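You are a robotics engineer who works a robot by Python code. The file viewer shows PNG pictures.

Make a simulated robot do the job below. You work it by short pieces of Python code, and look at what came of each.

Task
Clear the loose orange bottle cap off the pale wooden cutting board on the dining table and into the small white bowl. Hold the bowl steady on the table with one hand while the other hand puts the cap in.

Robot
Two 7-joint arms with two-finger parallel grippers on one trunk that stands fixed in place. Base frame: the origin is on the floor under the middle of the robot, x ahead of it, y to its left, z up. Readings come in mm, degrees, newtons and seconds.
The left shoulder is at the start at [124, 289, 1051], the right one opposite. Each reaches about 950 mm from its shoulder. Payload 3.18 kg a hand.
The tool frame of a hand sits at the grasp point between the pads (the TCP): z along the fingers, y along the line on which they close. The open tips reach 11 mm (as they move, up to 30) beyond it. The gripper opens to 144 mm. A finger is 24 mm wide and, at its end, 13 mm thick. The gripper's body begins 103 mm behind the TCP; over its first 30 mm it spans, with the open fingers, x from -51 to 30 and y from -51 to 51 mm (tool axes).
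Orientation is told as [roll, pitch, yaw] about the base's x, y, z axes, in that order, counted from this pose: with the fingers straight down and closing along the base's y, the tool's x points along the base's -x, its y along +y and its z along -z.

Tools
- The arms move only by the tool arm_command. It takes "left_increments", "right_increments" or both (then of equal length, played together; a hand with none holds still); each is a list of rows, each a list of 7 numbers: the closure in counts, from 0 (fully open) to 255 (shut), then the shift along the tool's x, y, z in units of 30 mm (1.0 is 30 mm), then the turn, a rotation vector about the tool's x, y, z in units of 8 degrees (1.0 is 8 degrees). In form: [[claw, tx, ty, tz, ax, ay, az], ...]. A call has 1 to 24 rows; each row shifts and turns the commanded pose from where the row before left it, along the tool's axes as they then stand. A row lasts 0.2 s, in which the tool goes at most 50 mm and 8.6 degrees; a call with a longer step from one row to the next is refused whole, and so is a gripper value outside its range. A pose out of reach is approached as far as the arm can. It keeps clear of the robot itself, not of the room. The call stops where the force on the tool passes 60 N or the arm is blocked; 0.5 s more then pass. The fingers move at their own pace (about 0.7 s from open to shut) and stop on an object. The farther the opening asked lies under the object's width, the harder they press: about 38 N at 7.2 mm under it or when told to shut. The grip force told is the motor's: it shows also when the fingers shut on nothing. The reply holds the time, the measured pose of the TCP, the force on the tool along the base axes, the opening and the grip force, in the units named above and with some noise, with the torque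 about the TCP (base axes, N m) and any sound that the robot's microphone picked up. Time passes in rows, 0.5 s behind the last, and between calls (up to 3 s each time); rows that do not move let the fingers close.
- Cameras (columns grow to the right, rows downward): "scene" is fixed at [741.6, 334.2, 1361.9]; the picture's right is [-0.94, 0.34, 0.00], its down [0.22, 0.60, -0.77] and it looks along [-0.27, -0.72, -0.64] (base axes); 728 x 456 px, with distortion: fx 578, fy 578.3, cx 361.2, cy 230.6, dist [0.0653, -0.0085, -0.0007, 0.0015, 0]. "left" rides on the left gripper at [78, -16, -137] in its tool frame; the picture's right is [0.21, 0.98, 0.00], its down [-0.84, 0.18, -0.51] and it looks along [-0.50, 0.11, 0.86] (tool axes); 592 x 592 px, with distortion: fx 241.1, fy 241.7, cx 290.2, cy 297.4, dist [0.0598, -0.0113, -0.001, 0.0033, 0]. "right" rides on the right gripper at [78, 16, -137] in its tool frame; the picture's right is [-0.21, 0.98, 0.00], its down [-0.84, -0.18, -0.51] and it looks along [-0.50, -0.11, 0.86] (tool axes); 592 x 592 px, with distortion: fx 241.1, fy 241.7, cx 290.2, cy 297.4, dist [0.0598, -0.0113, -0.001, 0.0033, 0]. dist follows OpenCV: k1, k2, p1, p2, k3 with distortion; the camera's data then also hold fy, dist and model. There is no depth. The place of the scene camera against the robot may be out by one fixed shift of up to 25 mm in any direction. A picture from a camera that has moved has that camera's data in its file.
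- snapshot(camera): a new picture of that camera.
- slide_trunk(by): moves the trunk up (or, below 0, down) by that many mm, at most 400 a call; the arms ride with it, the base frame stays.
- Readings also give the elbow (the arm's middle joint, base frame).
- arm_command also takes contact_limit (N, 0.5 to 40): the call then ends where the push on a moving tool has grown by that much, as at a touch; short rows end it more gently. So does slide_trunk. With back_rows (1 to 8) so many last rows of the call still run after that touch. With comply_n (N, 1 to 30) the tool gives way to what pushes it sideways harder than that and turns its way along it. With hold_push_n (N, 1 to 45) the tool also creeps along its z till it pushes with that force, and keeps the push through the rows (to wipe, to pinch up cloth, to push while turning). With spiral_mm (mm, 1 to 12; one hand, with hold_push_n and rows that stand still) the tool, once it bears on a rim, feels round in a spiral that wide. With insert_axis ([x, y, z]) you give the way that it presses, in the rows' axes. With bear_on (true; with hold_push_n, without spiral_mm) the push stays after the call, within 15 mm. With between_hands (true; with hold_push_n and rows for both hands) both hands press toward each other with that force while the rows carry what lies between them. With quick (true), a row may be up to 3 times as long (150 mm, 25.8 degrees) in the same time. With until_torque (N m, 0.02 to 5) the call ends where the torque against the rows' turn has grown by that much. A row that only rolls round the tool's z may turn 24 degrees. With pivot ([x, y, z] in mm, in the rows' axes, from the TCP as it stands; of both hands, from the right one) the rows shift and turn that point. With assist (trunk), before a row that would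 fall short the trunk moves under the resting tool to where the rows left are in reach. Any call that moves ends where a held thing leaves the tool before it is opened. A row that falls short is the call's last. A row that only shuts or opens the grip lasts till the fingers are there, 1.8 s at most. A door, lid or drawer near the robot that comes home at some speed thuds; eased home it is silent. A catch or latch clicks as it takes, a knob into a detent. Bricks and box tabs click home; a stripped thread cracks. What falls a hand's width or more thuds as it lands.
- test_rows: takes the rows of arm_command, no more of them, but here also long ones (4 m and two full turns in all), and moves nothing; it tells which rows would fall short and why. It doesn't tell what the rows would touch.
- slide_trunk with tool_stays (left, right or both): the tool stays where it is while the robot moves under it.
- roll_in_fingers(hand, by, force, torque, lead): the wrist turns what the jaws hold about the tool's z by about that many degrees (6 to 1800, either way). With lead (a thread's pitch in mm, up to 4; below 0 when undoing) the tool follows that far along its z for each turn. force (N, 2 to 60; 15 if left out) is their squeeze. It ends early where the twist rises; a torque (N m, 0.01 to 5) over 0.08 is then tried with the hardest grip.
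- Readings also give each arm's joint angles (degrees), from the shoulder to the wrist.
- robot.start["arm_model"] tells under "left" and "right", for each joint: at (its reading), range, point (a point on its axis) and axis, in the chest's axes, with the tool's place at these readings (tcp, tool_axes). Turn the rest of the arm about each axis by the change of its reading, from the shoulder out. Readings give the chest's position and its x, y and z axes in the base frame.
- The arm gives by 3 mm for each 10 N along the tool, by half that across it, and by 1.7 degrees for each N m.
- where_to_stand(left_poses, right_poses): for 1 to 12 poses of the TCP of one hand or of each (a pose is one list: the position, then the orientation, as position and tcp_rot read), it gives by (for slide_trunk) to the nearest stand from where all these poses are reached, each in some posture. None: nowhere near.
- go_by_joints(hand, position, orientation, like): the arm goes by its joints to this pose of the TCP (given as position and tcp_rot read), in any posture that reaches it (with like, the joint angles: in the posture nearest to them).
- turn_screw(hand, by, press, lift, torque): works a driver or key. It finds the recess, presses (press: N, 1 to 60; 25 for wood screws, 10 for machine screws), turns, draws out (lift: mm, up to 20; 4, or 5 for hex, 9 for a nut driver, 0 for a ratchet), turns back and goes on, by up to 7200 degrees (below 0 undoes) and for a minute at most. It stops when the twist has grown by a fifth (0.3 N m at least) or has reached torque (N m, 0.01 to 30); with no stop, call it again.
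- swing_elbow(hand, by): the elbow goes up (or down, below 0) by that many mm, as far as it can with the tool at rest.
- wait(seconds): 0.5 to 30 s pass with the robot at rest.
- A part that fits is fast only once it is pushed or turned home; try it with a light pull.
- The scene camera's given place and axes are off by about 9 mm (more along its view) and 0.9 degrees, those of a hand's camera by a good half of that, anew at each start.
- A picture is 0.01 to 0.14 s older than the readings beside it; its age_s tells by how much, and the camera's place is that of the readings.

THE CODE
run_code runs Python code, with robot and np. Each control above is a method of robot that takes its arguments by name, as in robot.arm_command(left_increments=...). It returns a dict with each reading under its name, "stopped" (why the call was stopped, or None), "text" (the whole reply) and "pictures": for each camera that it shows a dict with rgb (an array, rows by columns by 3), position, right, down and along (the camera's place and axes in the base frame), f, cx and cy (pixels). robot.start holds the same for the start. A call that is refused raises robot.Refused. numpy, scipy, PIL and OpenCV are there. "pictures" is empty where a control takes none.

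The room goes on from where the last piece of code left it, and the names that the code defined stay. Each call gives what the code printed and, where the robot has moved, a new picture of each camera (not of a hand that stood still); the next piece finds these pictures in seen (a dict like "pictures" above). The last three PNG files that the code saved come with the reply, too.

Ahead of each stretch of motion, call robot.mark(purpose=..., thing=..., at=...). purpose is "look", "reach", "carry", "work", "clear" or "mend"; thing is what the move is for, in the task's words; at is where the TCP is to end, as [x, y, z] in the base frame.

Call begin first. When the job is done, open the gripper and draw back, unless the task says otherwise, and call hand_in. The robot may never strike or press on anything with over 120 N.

Request:
begin()

```text
The code runs in /workdir/runs/start0.
time: 0.0
left_position: [492.4, 45.7, 1006.3]
left_tcp_rot: [0.1, 0.0, -0.1]
left_ft_force: [-0.8, 0.4, 0.3]
left_torque: [0.03, 0.03, -0.01]
left_opening: 144.1
left_grasp_force: 0.1
left_joint angles: [136.3, 18.8, -85.5, 102.7, -104.1, 119.0, -134.0]
left_elbow: [439.9, 374.2, 1204.3]
right_position: [429.1, -375.1, 1037.1]
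right_tcp_rot: [0.2, 0.1, -0.6]
right_ft_force: [-0.7, 1.0, -1.1]
right_torque: [-0.01, 0.02, -0.03]
right_opening: 143.7
right_grasp_force: 0.0
right_joint angles: [14.2, 120.8, 34.5, 122.0, -88.1, 113.9, -172.5]
right_elbow: [171.3, -592.6, 1246.5]
trunk travel left (down, up): [-137.0, 233.0]
chest position: [105.9, -0.2, 1059.3]
chest axes: [[0.9332, 0.0, -0.3593], [0.0, 1.0, 0.0], [0.3593, 0.0, 0.9332]]
at 0 s; pictures: scene, right, left
```

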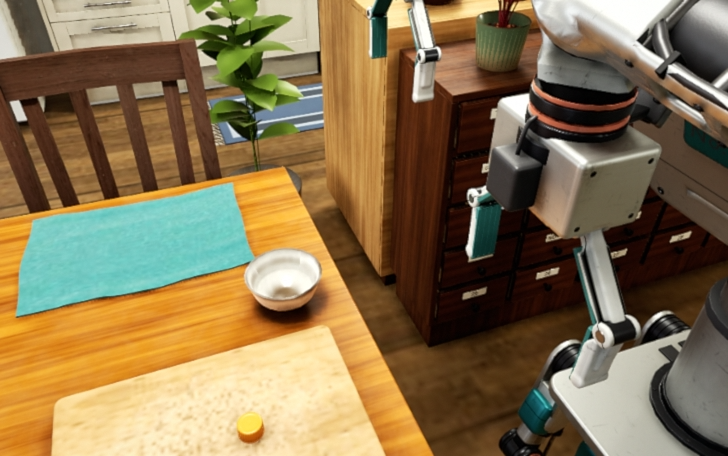

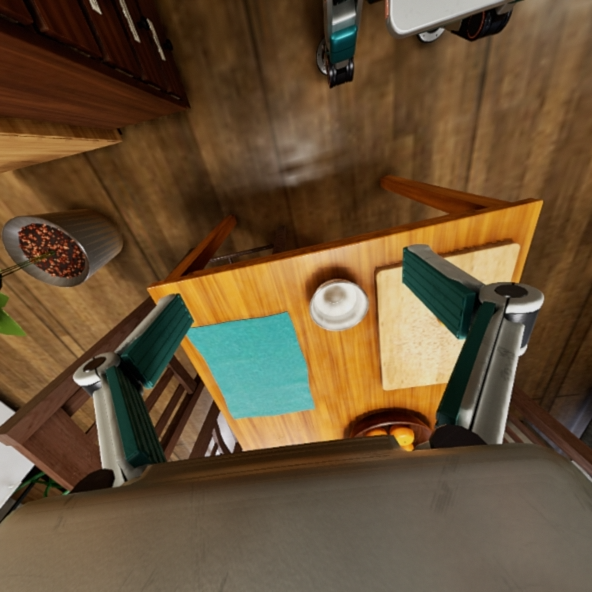

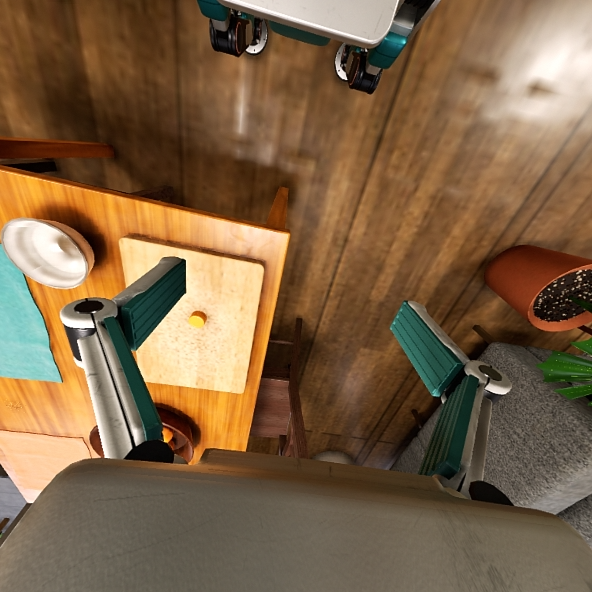

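```python
import cv2
from PIL import Image
S=robot.start
print(S.keys())
P=S['pictures']
for k,v in P.items():
    print(k,{a:b for a,b in v.items() if a!='rgb'})
print(S['arm_model'])
def crop(p,x0,y0,x1,y1,s,name):
    im=Image.fromarray(p['rgb']).crop((x0,y0,x1,y1)).resize(((x1-x0)*s,(y1-y0)*s),Image.BICUBIC); im.save(name)
crop(P['scene'],200,220,360,456,5,'a.png')
crop(P['right'],280,250,400,350,8,'b.png')
crop(P['left'],0,200,230,350,5,'c.png')
```

```text
dict_keys(['stopped', 'text', 'time', 'left_position', 'left_tcp_rot', 'left_ft_force', 'left_torque', 'left_opening', 'left_grasp_force', 'left_joint angles', 'left_elbow', 'right_position', 'right_tcp_rot', 'right_ft_force', 'right_torque', 'right_opening', 'right_grasp_force', 'right_joint angles', 'right_elbow', 'trunk travel left (down, up)', 'chest position', 'chest axes', 'pictures', 'arm_model'])
scene {'position': array([ 741.6,  334.2, 1361.9]), 'right': array([-0.9389,  0.3443,  0.    ]), 'down': array([ 0.2192,  0.5979, -0.771 ]), 'along': array([-0.2654, -0.7239, -0.6368]), 'f': 578.0, 'cx': 361.2, 'cy': 230.6, 'fy': 578.3, 'dist': array([ 0.0653, -0.0085, -0.0007,  0.0015,  0.    ]), 'model': 'radial', 'age_s': 0.085}
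right {'position': array([ 352. , -357.6, 1171.6]), 'right': array([0.2175, 0.9761, 0.0023]), 'down': array([ 0.8394, -0.1883,  0.5098]), 'along': array([ 0.498 , -0.1089, -0.8603]), 'f': 241.1, 'cx': 290.2, 'cy': 297.4, 'fy': 241.7, 'dist': array([ 0.0598, -0.0113, -0.001 ,  0.0033,  0.    ]), 'model': 'radial', 'age_s': 0.033}
left {'position': array([ 415.3,   29.4, 1141.5]), 'right': array([-0.2081,  0.9781, -0.0015]), 'down': array([0.8427, 0.1801, 0.5073]), 'along': array([ 0.4965,  0.1043, -0.8618]), 'f': 241.1, 'cx': 290.2, 'cy': 297.4, 'fy': 241.7, 'dist': array([ 0.0598, -0.0113, -0.001 ,  0.0033,  0.    ]), 'model': 'radial', 'age_s': 0.023}
{'left': {'at': [136.33, 18.77, -85.5, 102.66, -104.09, 119.05, -133.99], 'range': [[-66.0, 170.0], [-23.0, 147.0], [-147.0, 147.0], [2.0, 144.0], [-164.0, 164.0], [-164.0, 164.0], [-172.0, 172.0]], 'point': [[20.0, 215.6, 0.0], [20.0, 288.6, 0.0], [91.4, 323.7, 74.8], [263.1, 376.2, 258.2], [286.1, 272.9, 295.0], [290.1, 46.4, 324.5], [309.9, 46.4, 273.2]], 'axis': [[0.0, -1.0, 0.0], [-0.7233, 0.0, 0.6905], [-0.6538, -0.3218, -0.6848], [0.7385, -0.0743, -0.6701], [-0.0174, 0.9915, -0.1291], [0.4016, 0.6015, 0.6906], [-0.3596, 0.0003, 0.9331]], 'slides': [False, False, False, False, False, False, False], 'tcp': [380.3, 46.3, 90.3], 'tool_axes': [[-0.9331, 0.0001, -0.3596], [0.0002, 1.0, -0.0002], [0.3596, -0.0003, -0.9331]]}, 'right': {'at': [14.22, 120.76, 34.46, 122.03, -88.08, 113.87, -172.46], 'range': [[-66.0, 170.0], [-23.0, 147.0], [-147.0, 147.0], [2.0, 144.0], [-164.0, 164.0], [-164.0, 164.0], [-172.0, 172.0]], 'point': [[20.0, -215.6, 0.0], [20.0, -288.6, 0.0], [6.3, -382.4, 54.1], [-4.4, -592.3, 201.5], [72.6, -534.9, 259.0], [219.5, -374.7, 329.4], [239.4, -374.6, 278.2]], 'axis': [[0.0, -1.0, 0.0], [-0.9694, 0.0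, -0.2455], [-0.1256, -0.8593, 0.4958], [-0.7225, 0.4217, 0.5478], [0.6429, 0.7012, 0.3082], [0.0807, 0.8605, -0.503], [0.3616, 0.0024, -0.9323]], 'slides': [False, False, False, False, False, False, False], 'tcp': [310.3, -374.1, 95.4], 'tool_axes': [[-0.9323, 0.0081, -0.3616], [0.0067, 1.0, 0.0051], [0.3616, 0.0024, -0.9323]]}}
at 0 s; pictures: a.png, b.png, c.png
```

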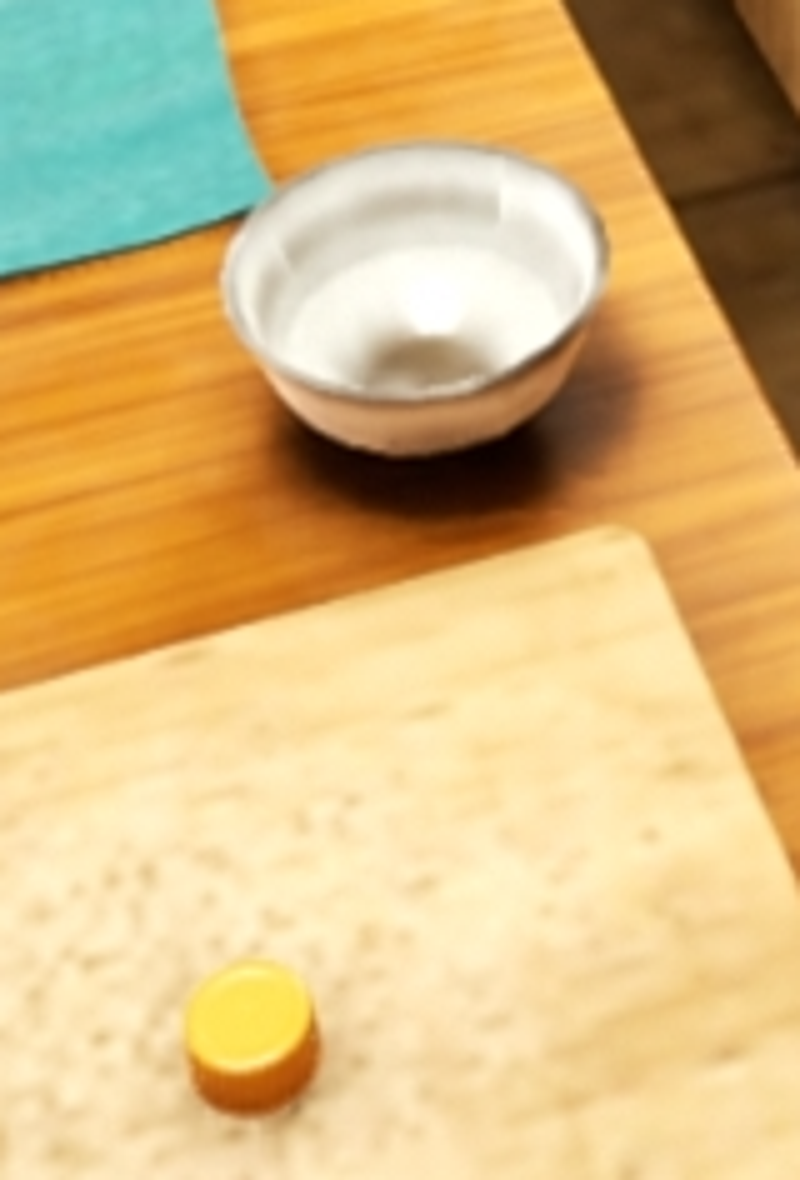

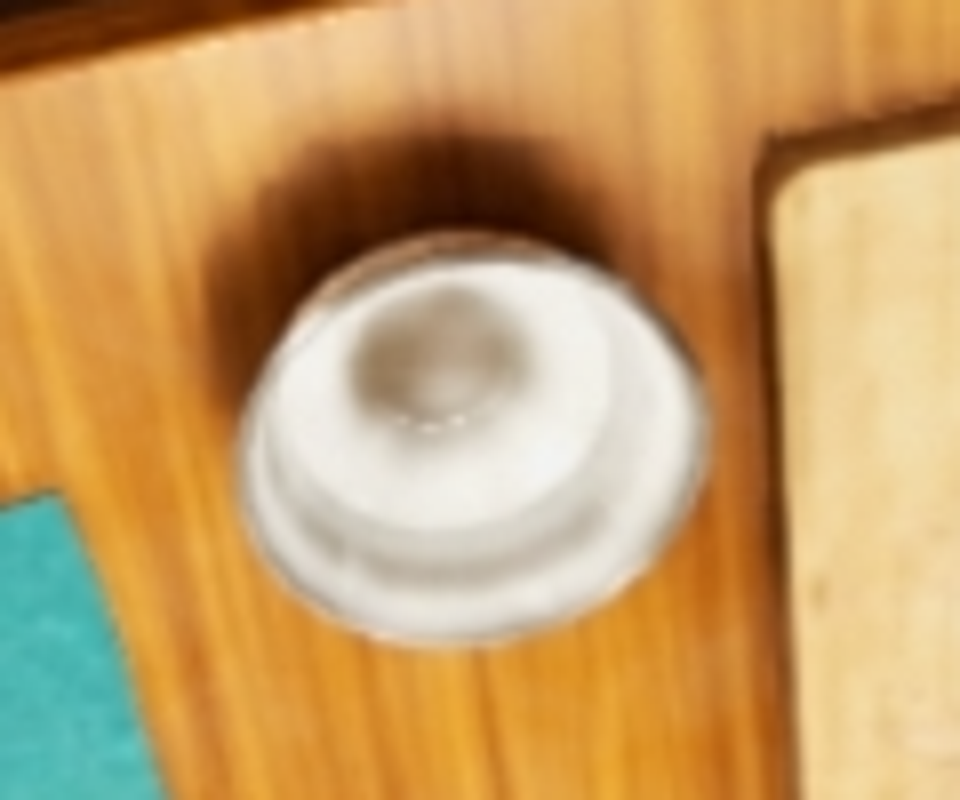

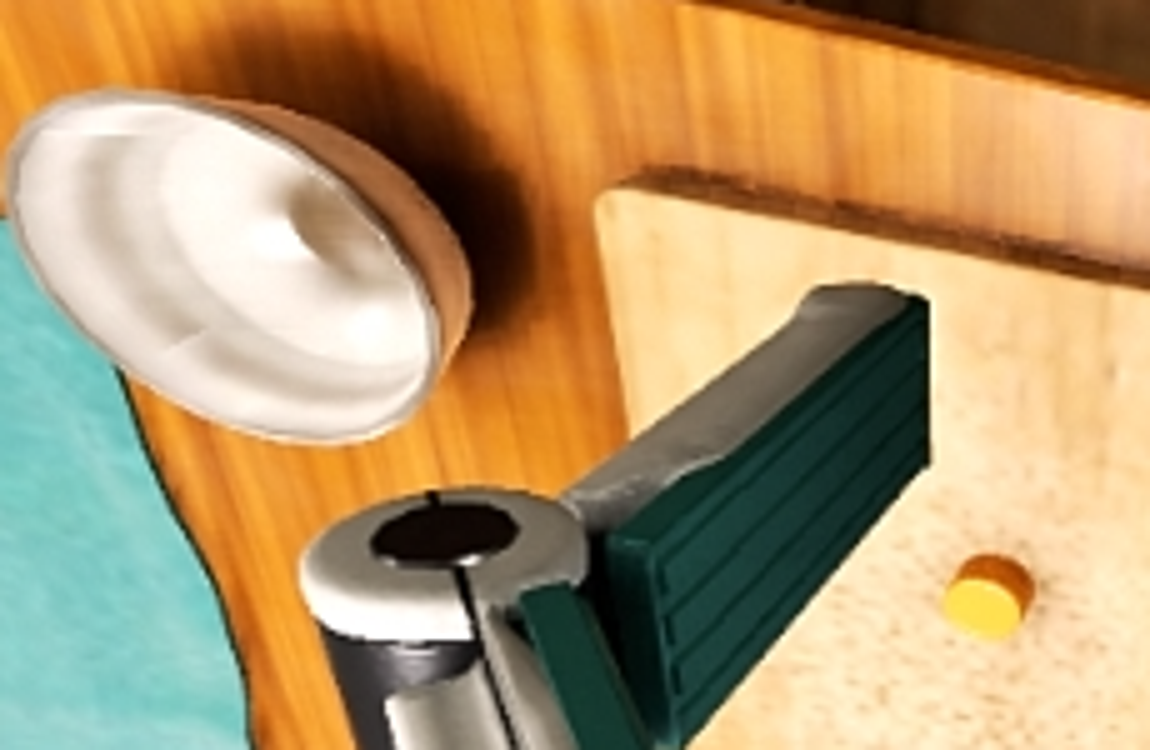

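```python
from scipy.optimize import least_squares
from scipy.spatial.transform import Rotation as Rot
def K(p): return np.array([[p['f'],0,p['cx']],[0,p['fy'],p['cy']],[0,0,1.]])
def ray(p,uv):
    n=cv2.undistortPointsIter(np.array([[uv]],float),K(p),np.array(p['dist'],float),None,None,(3,100,1e-9))[0,0]
    d=n[0]*p['right']+n[1]*p['down']+p['along']; return np.array(p['position'],float),d/np.linalg.norm(d)
def proj(p,X):
    X=np.atleast_2d(X).astype(float)-p['position']
    C=np.stack([X@p['right'],X@p['down'],X@p['along']],1)
    return cv2.projectPoints(C,np.zeros(3),np.zeros(3),K(p),np.array(p['dist'],float))[0][:,0]
def tri(obs):
    A=np.zeros((3,3));b=np.zeros(3);rs=[]
    for p,uv in obs:
        o,d=ray(p,uv);M=np.eye(3)-np.outer(d,d);A+=M;b+=M@o;rs.append((o,M))
    X=np.linalg.solve(A,b);return X.round(1),[round(np.linalg.norm(M@(X-o)),1) for o,M in rs]
def onz(p,uv,z):
    o,d=ray(p,uv);return o+d*(z-o[2])/d[2]
def c2p(x0,y0,s): return lambda X,Y:(x0+(X+.5)/s-.5,y0+(Y+.5)/s-.5)
a=c2p(200,220,5);b=c2p(280,250,8);c=c2p(0,200,5)
sc,ri,le=P['scene'],P['right'],P['left']
print('cap top',tri([(sc,a(251,1015)),(le,c(982,610))]))
print('board corner',tri([(sc,a(630,530)),(ri,b(785,180)),(le,c(603,195))]))
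print('board corner lr',tri([(ri,b(785,180)),(le,c(603,195))]))
print('table corner',tri([(ri,(542,200)),(le,(290,233))]))
print('table corner2',tri([(ri,(148,288)),(sc,(285,167))]))
print('mat corner',tri([(ri,(314,409)),(sc,(16,316)),(le,(62,382))]))
print('board corner far',tri([(ri,(384,389)),(sc,(56,401))]))
rim={'scene':[a(*q) for q in [(222,280),(245,220),(320,165),(420,142),(520,157),(590,210),(609,260),(585,320),(520,372),(400,402),(300,382),(240,330)]],
'right':[b(*q) for q in [(238,470),(260,375),(330,298),(450,255),(560,252),(650,310),(710,420),(675,520),(580,605),(450,647),(330,620),(260,545)]],
'left':[c(*q) for q in [(8,175),(40,112),(110,88),(200,105),(300,155),(390,235),(440,330),(420,405),(330,445),(220,425),(120,365),(40,270)]]}
def fitcircle(obs,x0):
    def res(x):
        r=[]
        for p,uvs in obs:
            for uv in uvs:
                q=onz(p,uv,x[2]); r.append(np.hypot(*(q[:2]-x[:2]))-x[3])
        return r
    s=least_squares(res,x0);return s.x.round(1),np.std(s.fun).round(2)
for ks in [('scene','right','left'),('right','left'),('scene','left'),('scene','right')]:
    print(ks,fitcircle([(P[k],rim[k]) for k in ks],[600,-330,780,55]))
```

```text
cap top (array([735.1, -89.3, 741.1]), [np.float64(9.1), np.float64(9.1)])
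board corner (array([ 598.6, -226.2,  715.2]), [np.float64(10.1), np.float64(1.9), np.float64(10.7)])
board corner lr (array([ 597.3, -229.6,  724.3]), [np.float64(4.9), np.float64(4.9)])
table corner (array([531.8,  54.3, 702. ]), [np.float64(3.9), np.float64(3.9)])
table corner2 (array([ 537.4, -729.7,  668.4]), [np.float64(10.5), np.float64(10.5)])
mat corner (array([1030.4, -429.8,  696.3]), [np.float64(4.5), np.float64(12.5), np.float64(8.3)])
board corner far (array([ 960.7, -223.1,  710.7]), [np.float64(4.6), np.float64(4.6)])
('scene', 'right', 'left') (array([ 638.5, -317.9,  755.4,   59.4]), np.float64(8.65))
('right', 'left') (array([ 634.8, -321. ,  764.9,   58.1]), np.float64(3.68))
('scene', 'left') (array([ 637.6, -307. ,  765.4,   58.2]), np.float64(10.03))
('scene', 'right') (array([ 637.3, -315.5,  746.8,   59.4]), np.float64(4.47))
at 0 s; pictures: none, as the robot has not moved
```

```python
crop(sc,0,150,460,456,3,'a.png')
crop(ri,130,180,560,460,3,'b.png')
crop(le,0,150,310,510,4,'c.png')
```

```text
at 0 s; pictures: a.png, b.png, c.png
```

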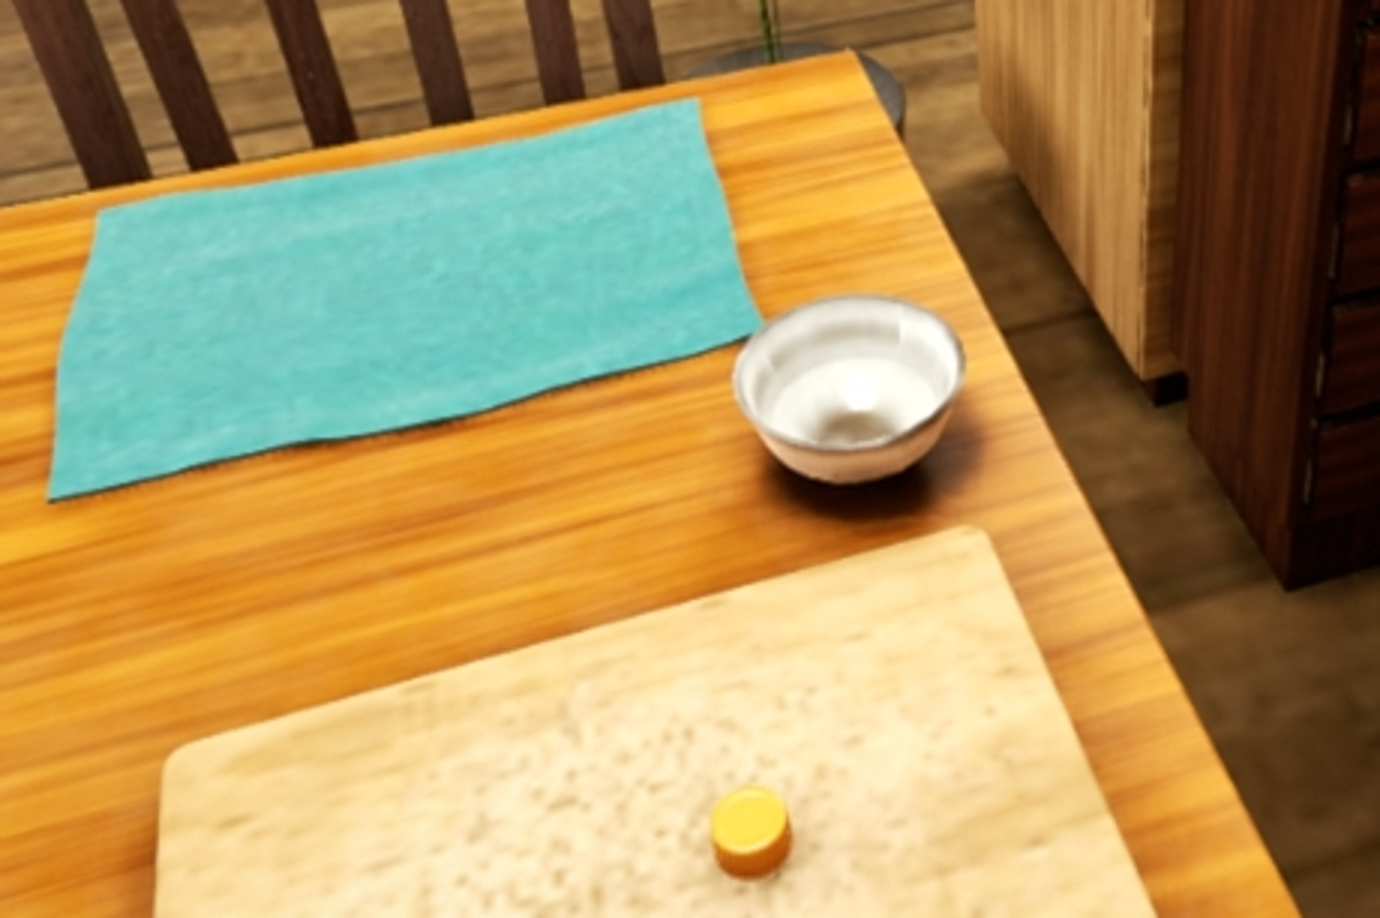

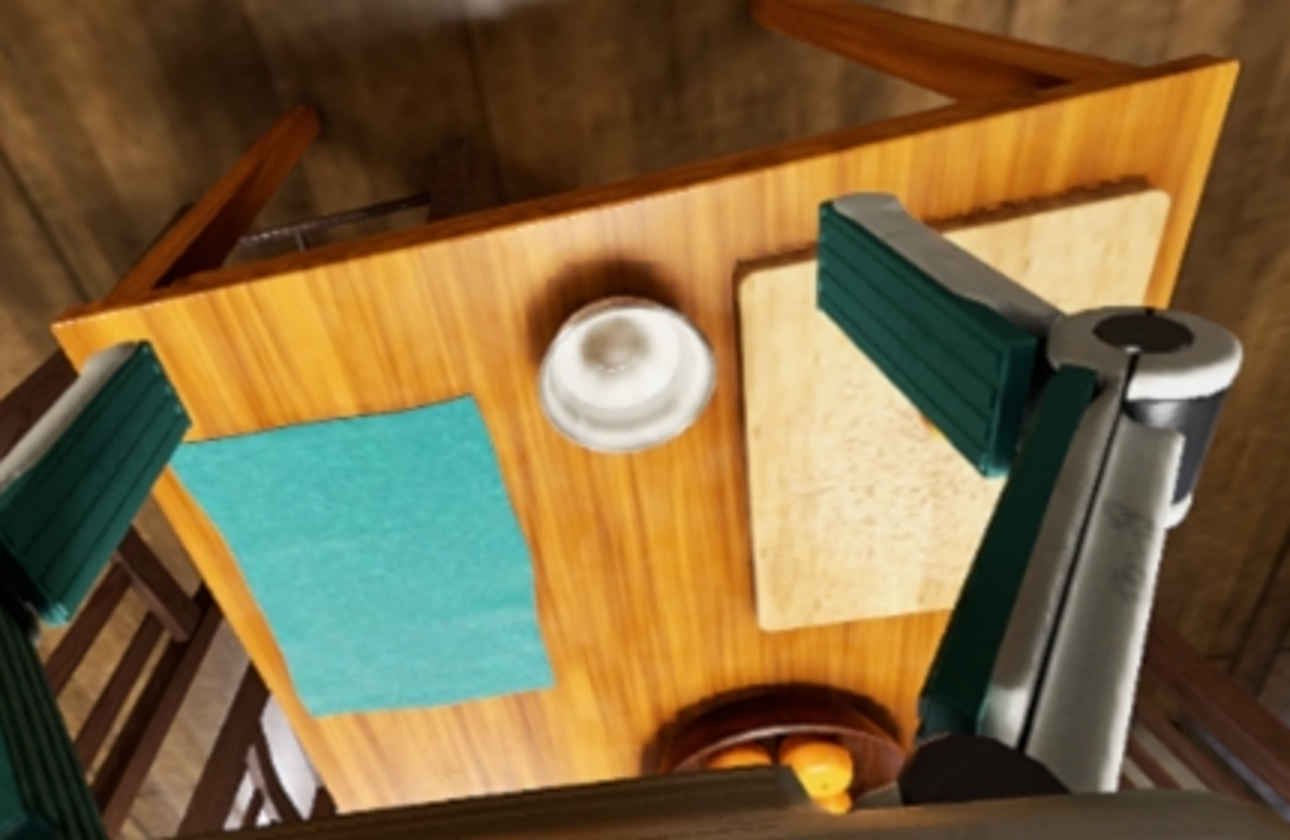

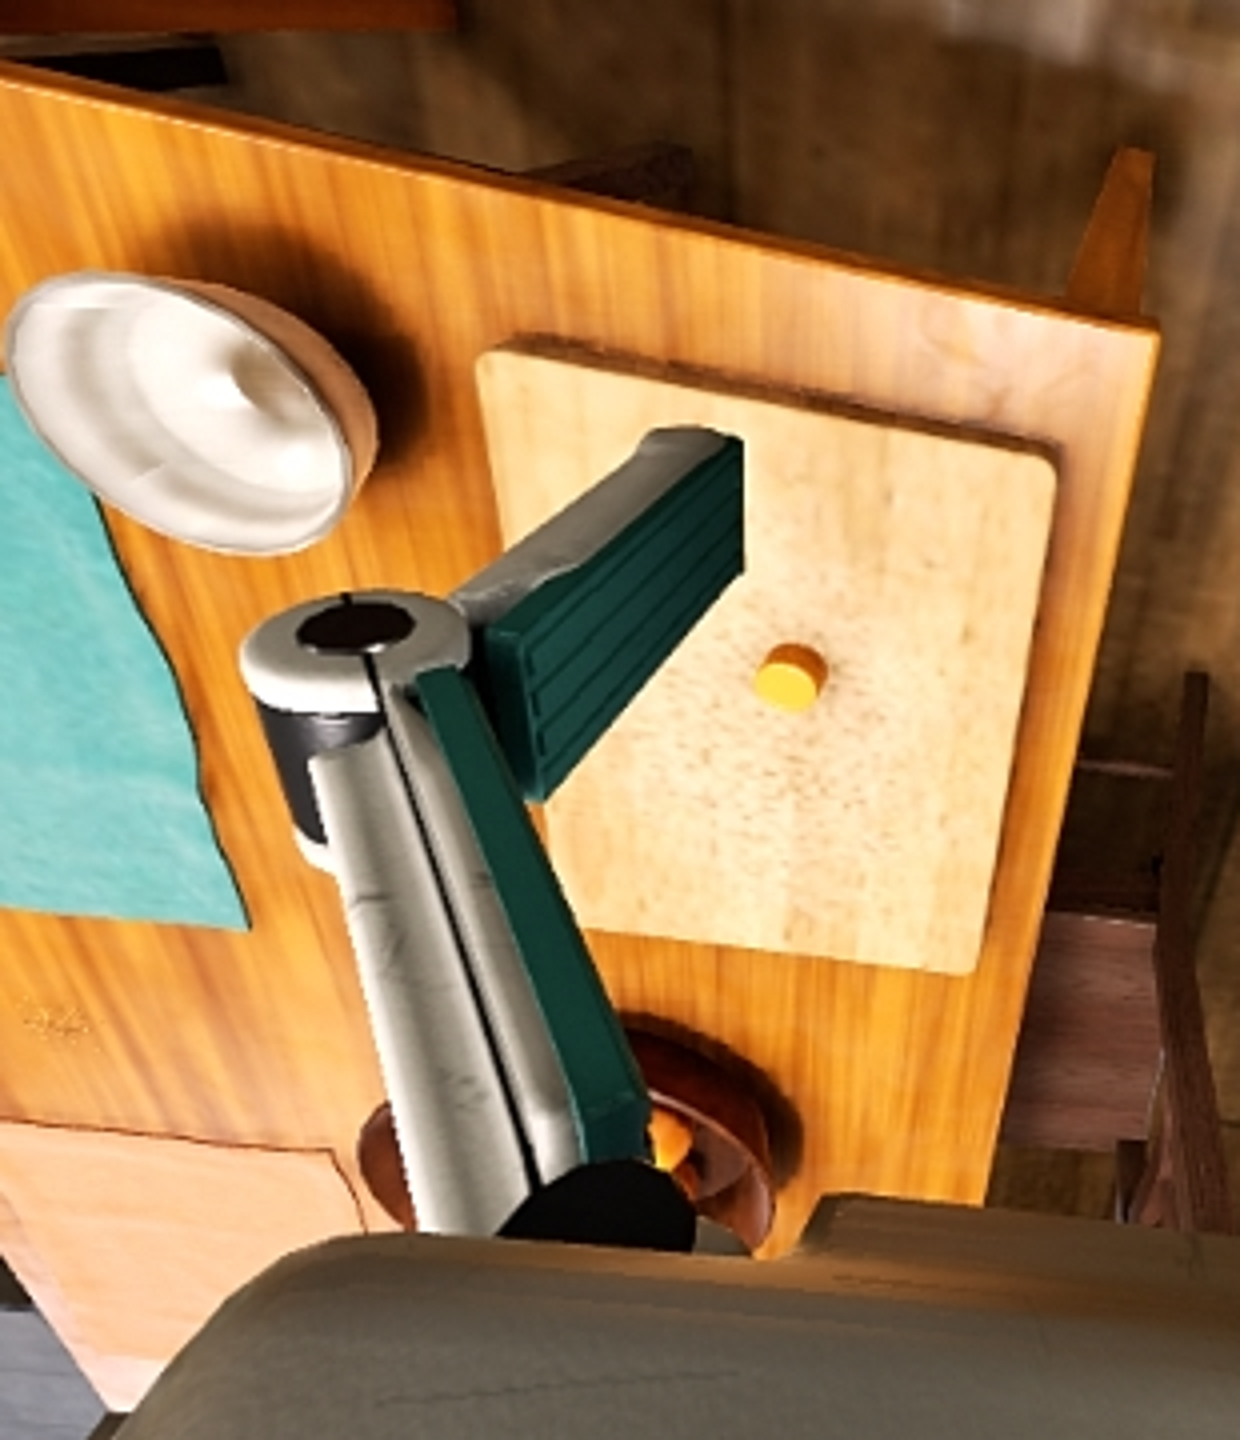

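```python
R0=np.diag([-1.,1,-1])
def Rtool(rpy): return Rot.from_euler('xyz',rpy,degrees=True).as_matrix()@R0
def rpy_of(R): return Rot.from_matrix(R@R0.T).as_euler('xyz',degrees=True)
def pose(r,h): return np.array(r[h+'_position'],float),Rtool(r[h+'_tcp_rot'])
from PIL import ImageDraw
def cropm(p,x0,y0,x1,y1,s,name,pts=[],r=3):
    im=Image.fromarray(p['rgb']).crop((x0,y0,x1,y1)).resize(((x1-x0)*s,(y1-y0)*s),Image.BICUBIC)
    d=ImageDraw.Draw(im)
    for u,v in pts:
        X=(u-x0+.5)*s-.5;Y=(v-y0+.5)*s-.5; d.ellipse((X-r,Y-r,X+r,Y+r),outline=(255,0,0))
    im.save(name)
tips=np.array([[x,y,11] for x in(-12,12) for y in(-72,72)])
allp=[]
for h,n in(('left','a.png'),('right','b.png')):
    t,R=pose(S,h);W=t+tips@R.T;allp+=list(W)
    print(h,proj(P[h],W).round(1))
    cropm(P[h],100,230,490,410,4,n,proj(P[h],W))
cropm(sc,340,0,680,410,3,'c.png',proj(sc,np.array(allp)))
```

```text
left [[182.7 283.6]
 [382.8 320.5]
 [182.2 250.1]
 [397.  292.6]]
right [[197.5 320. ]
 [398.3 284. ]
 [183.4 292.3]
 [399.1 250.3]]
at 0 s; pictures: a.png, b.png, c.png
```

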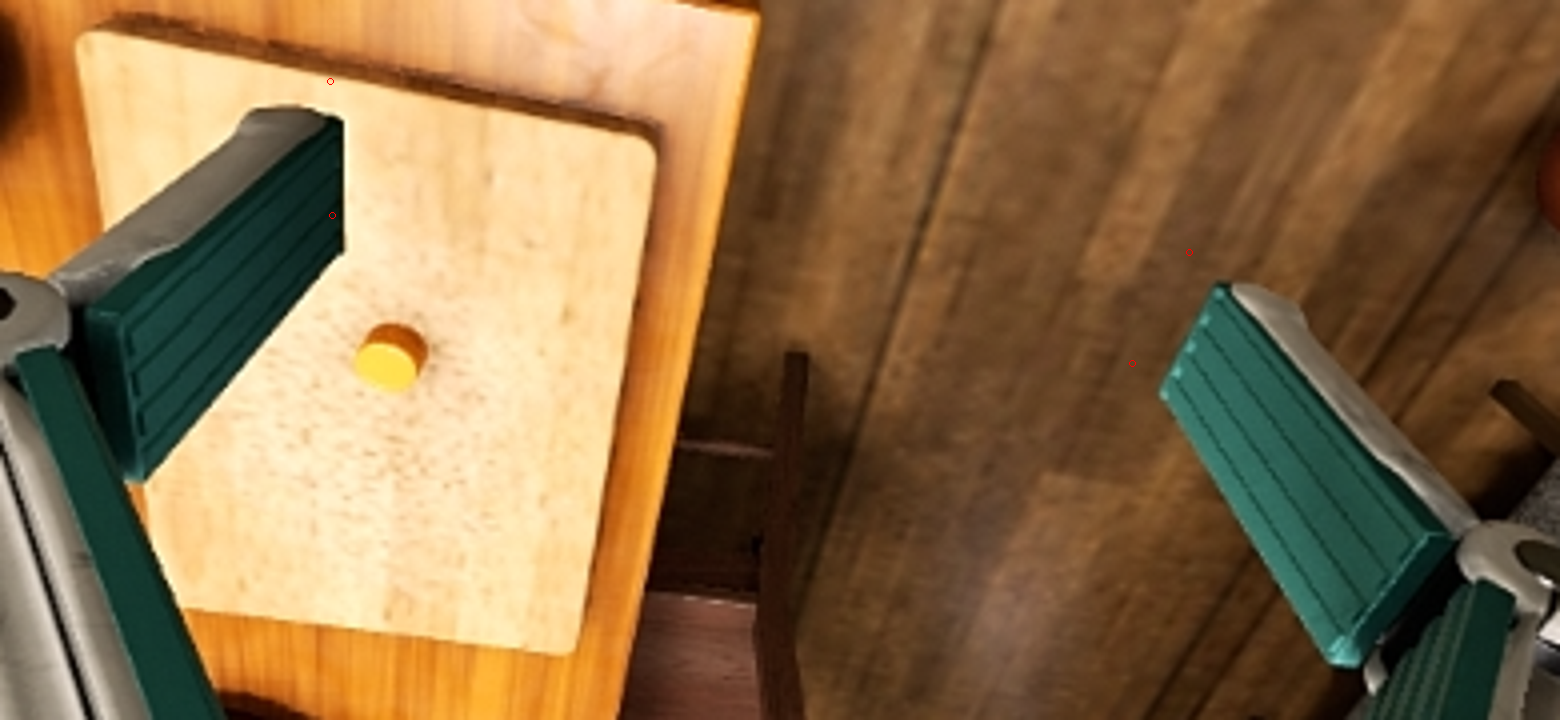

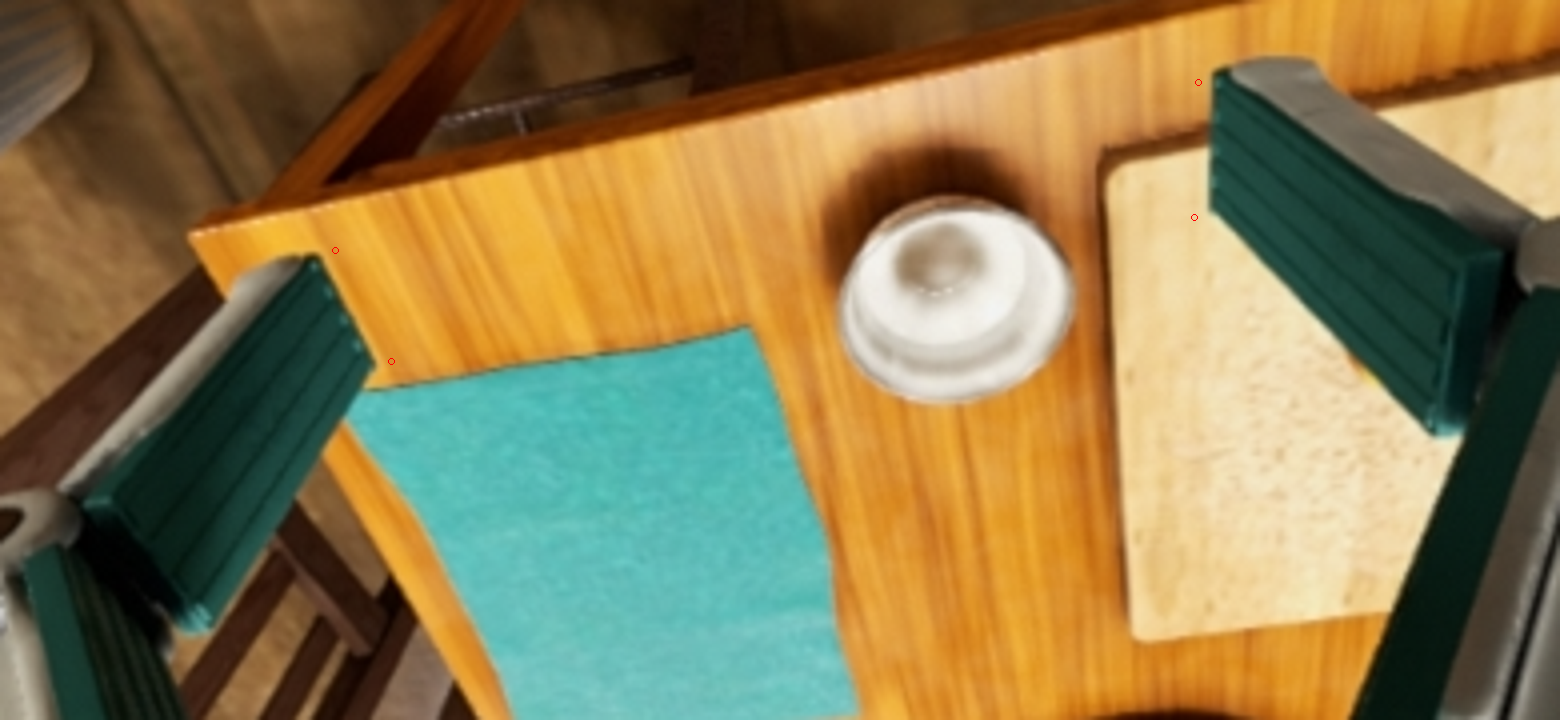

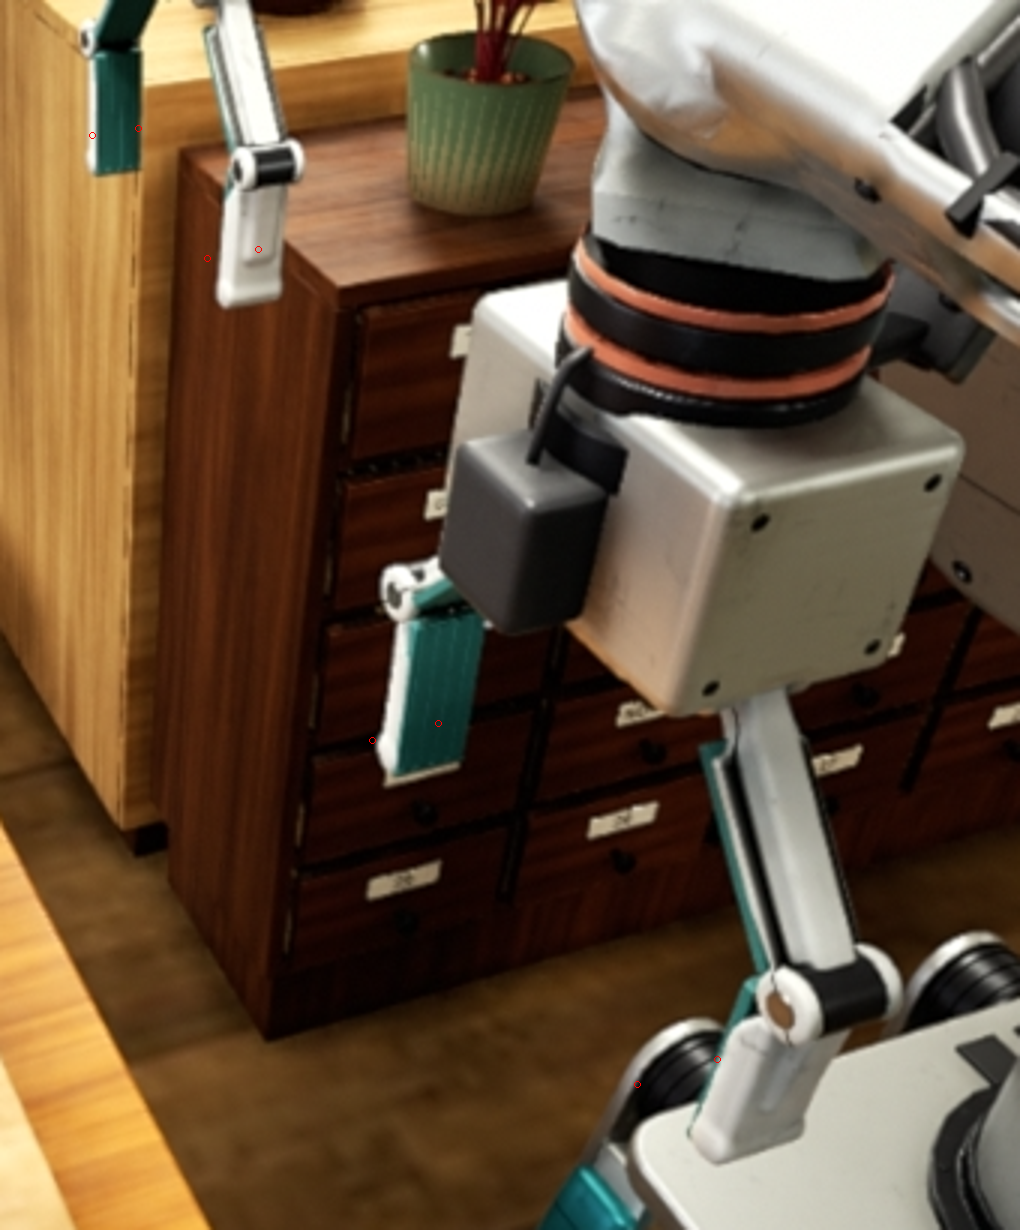

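```python
a2=c2p(0,150,3);b2=c2p(130,180,3);c2=c2p(0,150,4);f4=c2p(100,230,4);s3=c2p(340,0,3)
VIEWS={'s0':('scene',sc),'r0':('right',ri),'l0':('left',le)}
def corr(p,e):
    q=dict(p);A=np.stack([p['right'],p['down'],p['along']],1)
    u,_,vt=np.linalg.svd(A);A=u@vt
    q['position']=p['position']+A@e[:3];B=A@Rot.from_rotvec(np.radians(e[3:])).as_matrix()
    q['right'],q['down'],q['along']=B.T;return q
# points: name:(zgroup,{view:uv})
PTS={'tabL':('table',{'r0':b2(1238,61),'l0':c2(1159,335)}),
'tabR':('table',{'r0':b2(52,326),'s0':a2(853,50)}),
'matFL':('mat',{'r0':b2(554,686),'s0':a2(48,498),'l0':c2(248,930)}),
'matFR':('mat',{'r0':b2(313,717),'s0':a2(99,210)}),
'matNR':('mat',{'s0':a2(698,97)}),
'matNL':('mat',{'r0':b2(473,396),'s0':a2(765,331)}),
'bNR':('board',{'r0':b2(744,276),'s0':a2(979,528),'l0':c2(481,355)}),
'bNL':('board',{'r0':b2(1166,193),'l0':c2(1050,463)}),
'bFR':('board',{'r0':b2(763,629),'s0':a2(171,752)}),
'bFL':('board',{'l0':c2(971,972)}),
'cap':('cap',{'s0':a(251,1015),'l0':c(982,610)})}
RIM={'s0':rim['scene'],'r0':rim['right'],'l0':rim['left']}
# table near edge (a level line)
EDGE={'s0':[a2(1000,335),a2(1150,628),a2(1296,915)],'r0':[b2(500,228),b2(800,162)],'l0':[c2(3,78),c2(400,166),c2(800,256)]}
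TIP=[] # view, (t,R), local sign x, sign y, which
for v,h,L in(('l0','left',[(-1,-1,0,344,252),(1,-1,0,343,120),(-1,1,0,1160,394),(1,1,0,1217,283),(-1,-1,1,143,482),(1,-1,1,125,315),(-1,1,1,1333,662),(1,1,1,1438,535)]),
             ('r0','right',[(-1,-1,0,376,367),(1,-1,0,318,256),(-1,1,0,1210,209),(1,1,0,1215,72),(-1,-1,1,210,625),(1,-1,1,103,500),(-1,1,1,1433,432),(1,1,1,1457,258)])):
    for sx,sy,w,X,Y in L: TIP.append((v,pose(S,h),sx,sy,w,f4(X,Y)))
for h,sx,sy,X,Y in[('right',-1,-1,98,175),('right',1,-1,139,170),('left',-1,-1,395,777),('left',1,-1,460,760),('left',-1,1,690,1133)]:
    TIP.append(('s0',pose(S,h),sx,sy,0,s3(X,Y)))
CAMS=['scene','right','left']
def bundle(verbose=True):
    G=['table','mat','board','cap'];names=list(PTS)
    x0=[0.]*18+[700,703,720,740]+[635,-320,760,58]+[11.5,72,11,-35]+[535,0]
    for n in names:
        v,uv=list(PTS[n][1].items())[0];x0+=list(onz(VIEWS[v][1],uv,710)[:2])
    def res(x,show=False):
        E={c:x[6*i:6*i+6] for i,c in enumerate(CAMS)};Z=dict(zip(G,x[18:22]))
        V={k:corr(p,E[c]) for k,(c,p) in VIEWS.items()}
        r=list(E['scene']/[14,14,16,.7,.7,.7])+list(E['right']/[3.5,3.5,4.5,.45,.45,.45])+list(E['left']/[3.5,3.5,4.5,.45,.45,.45])
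        r+=[(Z['mat']-Z['table']-3)/1.5,(x[26]-11.5)/1,(x[27]-72)/.7,(x[28]-11)/1]
        for i,n in enumerate(names):
            X=[x[32+2*i],x[33+2*i],Z[PTS[n][0]]]
            for v,uv in PTS[n][1].items():
                e=proj(V[v],X)[0]-uv;r+=list(e/.8)
                if show: print(n,v,np.round(X,1),e.round(1))
        for v,uvs in RIM.items():
            ee=[]
            for uv in uvs:
                q=onz(V[v],uv,x[24]);ee.append((np.hypot(*(q[:2]-x[22:24]))-x[25]))
            r+=list(np.array(ee)/(1.5*np.linalg.norm(V[v]['position']-x[22:25])/V[v]['f']))
            if show: print('rim',v,np.round(ee,1))
        for v,uvs in EDGE.items():
            for uv in uvs:
                q=onz(V[v],uv,Z['table']);r.append((q[0]-x[30]-x[31]*q[1]/1000)/2.5)
        for v,(t,R),sx,sy,w,uv in TIP:
            e=proj(V[v],t+R@[sx*x[26],sy*x[27],x[28+w]])[0]-uv;r+=list(e/1.3)
            if show: print('tip',v,e.round(1),end='; ')
        return np.array(r)
    s=least_squares(res,x0);x=s.x;sd=np.sqrt(np.diag(np.linalg.pinv(s.jac.T@s.jac)))
    if verbose: res(x,True)
    E={c:x[6*i:6*i+6] for i,c in enumerate(CAMS)}
    print();print({k:v.round(2) for k,v in E.items()});print('z',x[18:22].round(1),sd[18:22].round(1),'rim',x[22:26].round(1),sd[22:26].round(1),'fing',x[26:30].round(1),'edge',x[30:32].round(1),'cost',s.cost)
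    i=names.index('cap');print('cap',x[32+2*i:34+2*i].round(1),sd[32+2*i:34+2*i].round(1))
    return E,x
E,xs=bundle()
```

```text
tabL r0 [530.6  47.4 705.9] [-0.1 -0. ]
tabL l0 [530.6  47.4 705.9] [0.1 0. ]
tabR r0 [ 530.2 -710.7  705.9] [-0.  -0.2]
tabR s0 [ 530.2 -710.7  705.9] [-0.2  0.1]
matFL r0 [1011.9 -432.5  708.6] [0.2 0.4]
matFL s0 [1011.9 -432.5  708.6] [0.3 0. ]
matFL l0 [1011.9 -432.5  708.6] [-0.1  0.5]
matFR r0 [1003.  -682.6  708.6] [0.  0.3]
matFR s0 [1003.  -682.6  708.6] [0.1 0. ]
matNR s0 [ 643.3 -684.2  708.6] [0. 0.]
matNL r0 [ 654.3 -432.   708.6] [-0.4 -0.4]
matNL s0 [ 654.3 -432.   708.6] [-0.2  0.4]
bNR r0 [ 591.8 -232.4  727.5] [0.2 0.4]
bNR s0 [ 591.8 -232.4  727.5] [-0.3 -0.1]
bNR l0 [ 591.8 -232.4  727.5] [ 0.2 -0.7]
bNL r0 [592.5   9.6 727.5] [-0.4 -0.5]
bNL l0 [592.5   9.6 727.5] [0.2 0.5]
bFR r0 [ 945.7 -233.5  727.5] [0.2 0.5]
bFR s0 [ 945.7 -233.5  727.5] [ 0.1 -0.1]
bFL l0 [943.5   9.7 727.5] [ 0. -0.]
cap s0 [ 728.4 -101.1  746.4] [-0.  -0.1]
cap l0 [ 728.4 -101.1  746.4] [ 0.1 -0.1]
rim s0 [ 0.1  0.6  0.5  0.4 -0.  -0.5  0.7  0.2  0.3  0.7 -0.1 -1.2]
rim r0 [-0.7  0.2  0.7 -0.5  1.3 -1.   0.8 -1.1 -1.7  1.2  1.2 -1. ]
rim l0 [-0.4  0.2  0.5 -0.8 -1.5 -0.9  0.7 -0.   0.7  1.  -0.5 -2.3]
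tip l0 [-0.6 -1.8]; tip l0 [-0.9 -1. ]; tip l0 [ 1.6 -0.9]; tip l0 [ 1.5 -0.1]; tip l0 [1.2 0.6]; tip l0 [-0.2  0.7]; tip l0 [-0.3  0.7]; tip l0 [-2.1  0.3]; tip r0 [-1.1 -1.4]; tip r0 [-1.2 -1.2]; tip r0 [ 0.9 -1.2]; tip r0 [ 0.5 -0.9]; tip r0 [0.1 1.2]; tip r0 [ 1.8 -0.6]; tip r0 [-1.2  2. ]; tip r0 [-0.   0.8]; tip s0 [-0.4 -0.7]; tip s0 [ 0.4 -1. ]; tip s0 [ 0.8 -0. ]; tip s0 [0.5 0.2]; tip s0 [-0.8  0.4]; 
{'scene': array([-12.07,   1.06,  10.78,   1.43,   0.65,   0.16]), 'right': array([ 0.88,  1.42,  5.23,  0.13, -0.13,  0.35]), 'left': array([-2.59, -3.87,  2.3 ,  0.34, -0.32,  0.36])}
z [705.9 708.6 727.5 746.4] [2.9 2.9 2.5 3.2] rim [ 629.2 -322.1  766.6   57.3] [1.5 1.6 2.1 0.5] fing [ 11.5  72.9  10.5 -46.6] edge [530.2   2.1] cost 23.8746662193085
cap [ 728.4 -101.1] [2.1 1.8]
at 0 s; pictures: none, as the robot has not moved
```

```python
V={k:corr(p,E[c]) for k,(c,p) in VIEWS.items()}
captop=[a(*q) for q in[(186,1025),(200,982),(255,959),(302,977),(316,1010),(295,1055),(245,1072),(203,1058)]]
q=np.array([onz(V['s0'],uv,746) for uv in captop]);print('cap',q.mean(0),np.linalg.norm(q-q.mean(0),axis=1).round(1))
def circ(cx,cy,z,r,n=48):
    t=np.linspace(0,2*np.pi,n,endpoint=False);return np.stack([cx+r*np.cos(t),cy+r*np.sin(t),np.full(n,z)],1)
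B=(629.2,-322.1)
prof=[(766.6,57.3),(740,48),(720,34),(706,22)]
W=np.vstack([circ(*B,z,r) for z,r in prof]+[circ(728.4,-101.1,746,15,20),circ(728.4,-101.1,727.5,15,20)])
cropm(sc,220,235,340,456,6,'a.png',proj(V['s0'],W),1)
cropm(le,0,200,230,350,6,'b.png',proj(V['l0'],W),1)
print('inner ring',fitcircle([(V['s0'],[a(*q) for q in[(287,335),(320,280),(380,250),(440,243),(510,258),(560,300)]]),(V['r0'],[b(*q) for q in[(272,410),(320,490),(420,528),(520,505),(590,440),(608,370)]]),(V['l0'],[c(*q) for q in[(163,160),(170,225),(225,300),(310,350),(380,362)]])],[629,-322,740,44]))
def rows_to(t0,R0_,t1,R1,claw,n):
    rv=Rot.from_matrix(R0_.T@R1).as_rotvec();rows=[];R=R0_.copy()
    for i in range(n):
        rows.append([claw]+list(R.T@(np.array(t1)-t0)/n/30)+list(np.degrees(rv)/n/8));R=R@Rot.from_rotvec(rv/n).as_matrix()
    return rows
tl,Rl=pose(S,'left');tr,Rr=pose(S,'right')
for tilt in(10,15,20,25,30):
    p1=[728,-101,755,0,-tilt,-35];p2=[625,-317,745,0,-tilt,-50]
    print(tilt,robot.where_to_stand(left_poses=[p1,p2])['text'])
    rows=rows_to(tl,Rl,p1[:3],Rtool(p1[3:]),0,10)+rows_to(np.array(p1[:3]),Rtool(p1[3:]),p2[:3],Rtool(p2[3:]),0,8)
    print(robot.test_rows(left_increments=rows)['text'])
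for yaw in(30,45,60,75,90):
    print('R',yaw,robot.test_rows(right_increments=rows_to(tr,Rr,[629,-322,766],Rtool([0,-55,yaw]),0,16))['text'])
```

```text
cap [ 728.58131072 -100.87492834  746.        ] [15.  16.5 15.8 15.2 15.4 15.8 14.6 14.3]
inner ring (array([ 628.2, -323.6,  734.6,   43.3]), np.float64(0.68))
10 by: None
left hand would fall short: row 9, 10, 11, 12, 13, 14, 15, 16, 17, 18 (row 9: joint 7 at its end (1 is at the shoulder); short by 13.0 mm and 1.0 degrees; no clear posture reaches the last pose from here; with assist the robot looks for a place from which the rows are in reach)
15 by: None
left hand would fall short: row 10, 11, 12, 13, 14, 15, 16, 17, 18 (row 10: joint 7 at its end (1 is at the shoulder); short by 12.0 mm and 1.0 degrees; no clear posture reaches the last pose from here; with assist the robot looks for a place from which the rows are in reach)
20 by: None
left hand would fall short: row 13, 14, 15, 16, 17, 18 (row 13: the arm would meet the robot's body; short by 20.0 mm and 1.0 degrees; no clear posture reaches the last pose from here; with assist the robot looks for a place from which the rows are in reach)
25 by: None
left hand would fall short: row 15, 16, 17, 18 (row 15: the arm would meet the robot's body; short by 10.0 mm and 1.0 degrees; no clear posture reaches the last pose from here; it does with the tool turned by [-23.0, -19.0, 0.0] degrees about the base axes; with assist the robot looks for a place from which the rows are in reach)
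30 by: None
left hand would fall short: row 16, 17, 18 (row 16: the arm would meet the robot's body; short by 20.0 mm and 1.0 degrees; no clear posture reaches the last pose from here; it does with the tool turned by [-14.0, 0.0, -5.0] degrees about the base axes; with assist the robot looks for a place from which the rows are in reach)
R 30 every row is in reach
R 45 every row is in reach
R 60 right hand would fall short: row 3, 4, 5, 6, 7, 8, 9, 10, 11, 12, 13, 14, 15, 16 (row 3: joint 7 at its end (1 is at the shoulder); short by 10.0 mm and 2.0 degrees; another posture of the arm reaches the last pose; with assist the robot looks for a place from which the rows are in reach)
R 75 right hand would fall short: row 1, 2, 3, 4, 5, 6, 7, 8, 9, 10, 11, 12, 13, 14, 15, 16 (row 1: joint 7 at its end (1 is at the shoulder); short by 11.0 mm and 3.0 degrees; another posture of the arm reaches the last pose; with assist the robot looks for a place from which the rows are in reach)
R 90 right hand would fall short: row 1, 2, 3, 4, 5, 6, 7, 8, 9, 10, 11, 12, 13, 14, 15, 16 (row 1: joint 7 at its end (1 is at the shoulder); short by 17.0 mm and 5.0 degrees; another posture of the arm reaches the last pose; with assist the robot looks for a place from which the rows are in reach)
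at 0 s; pictures: scene, a.png, b.png
```

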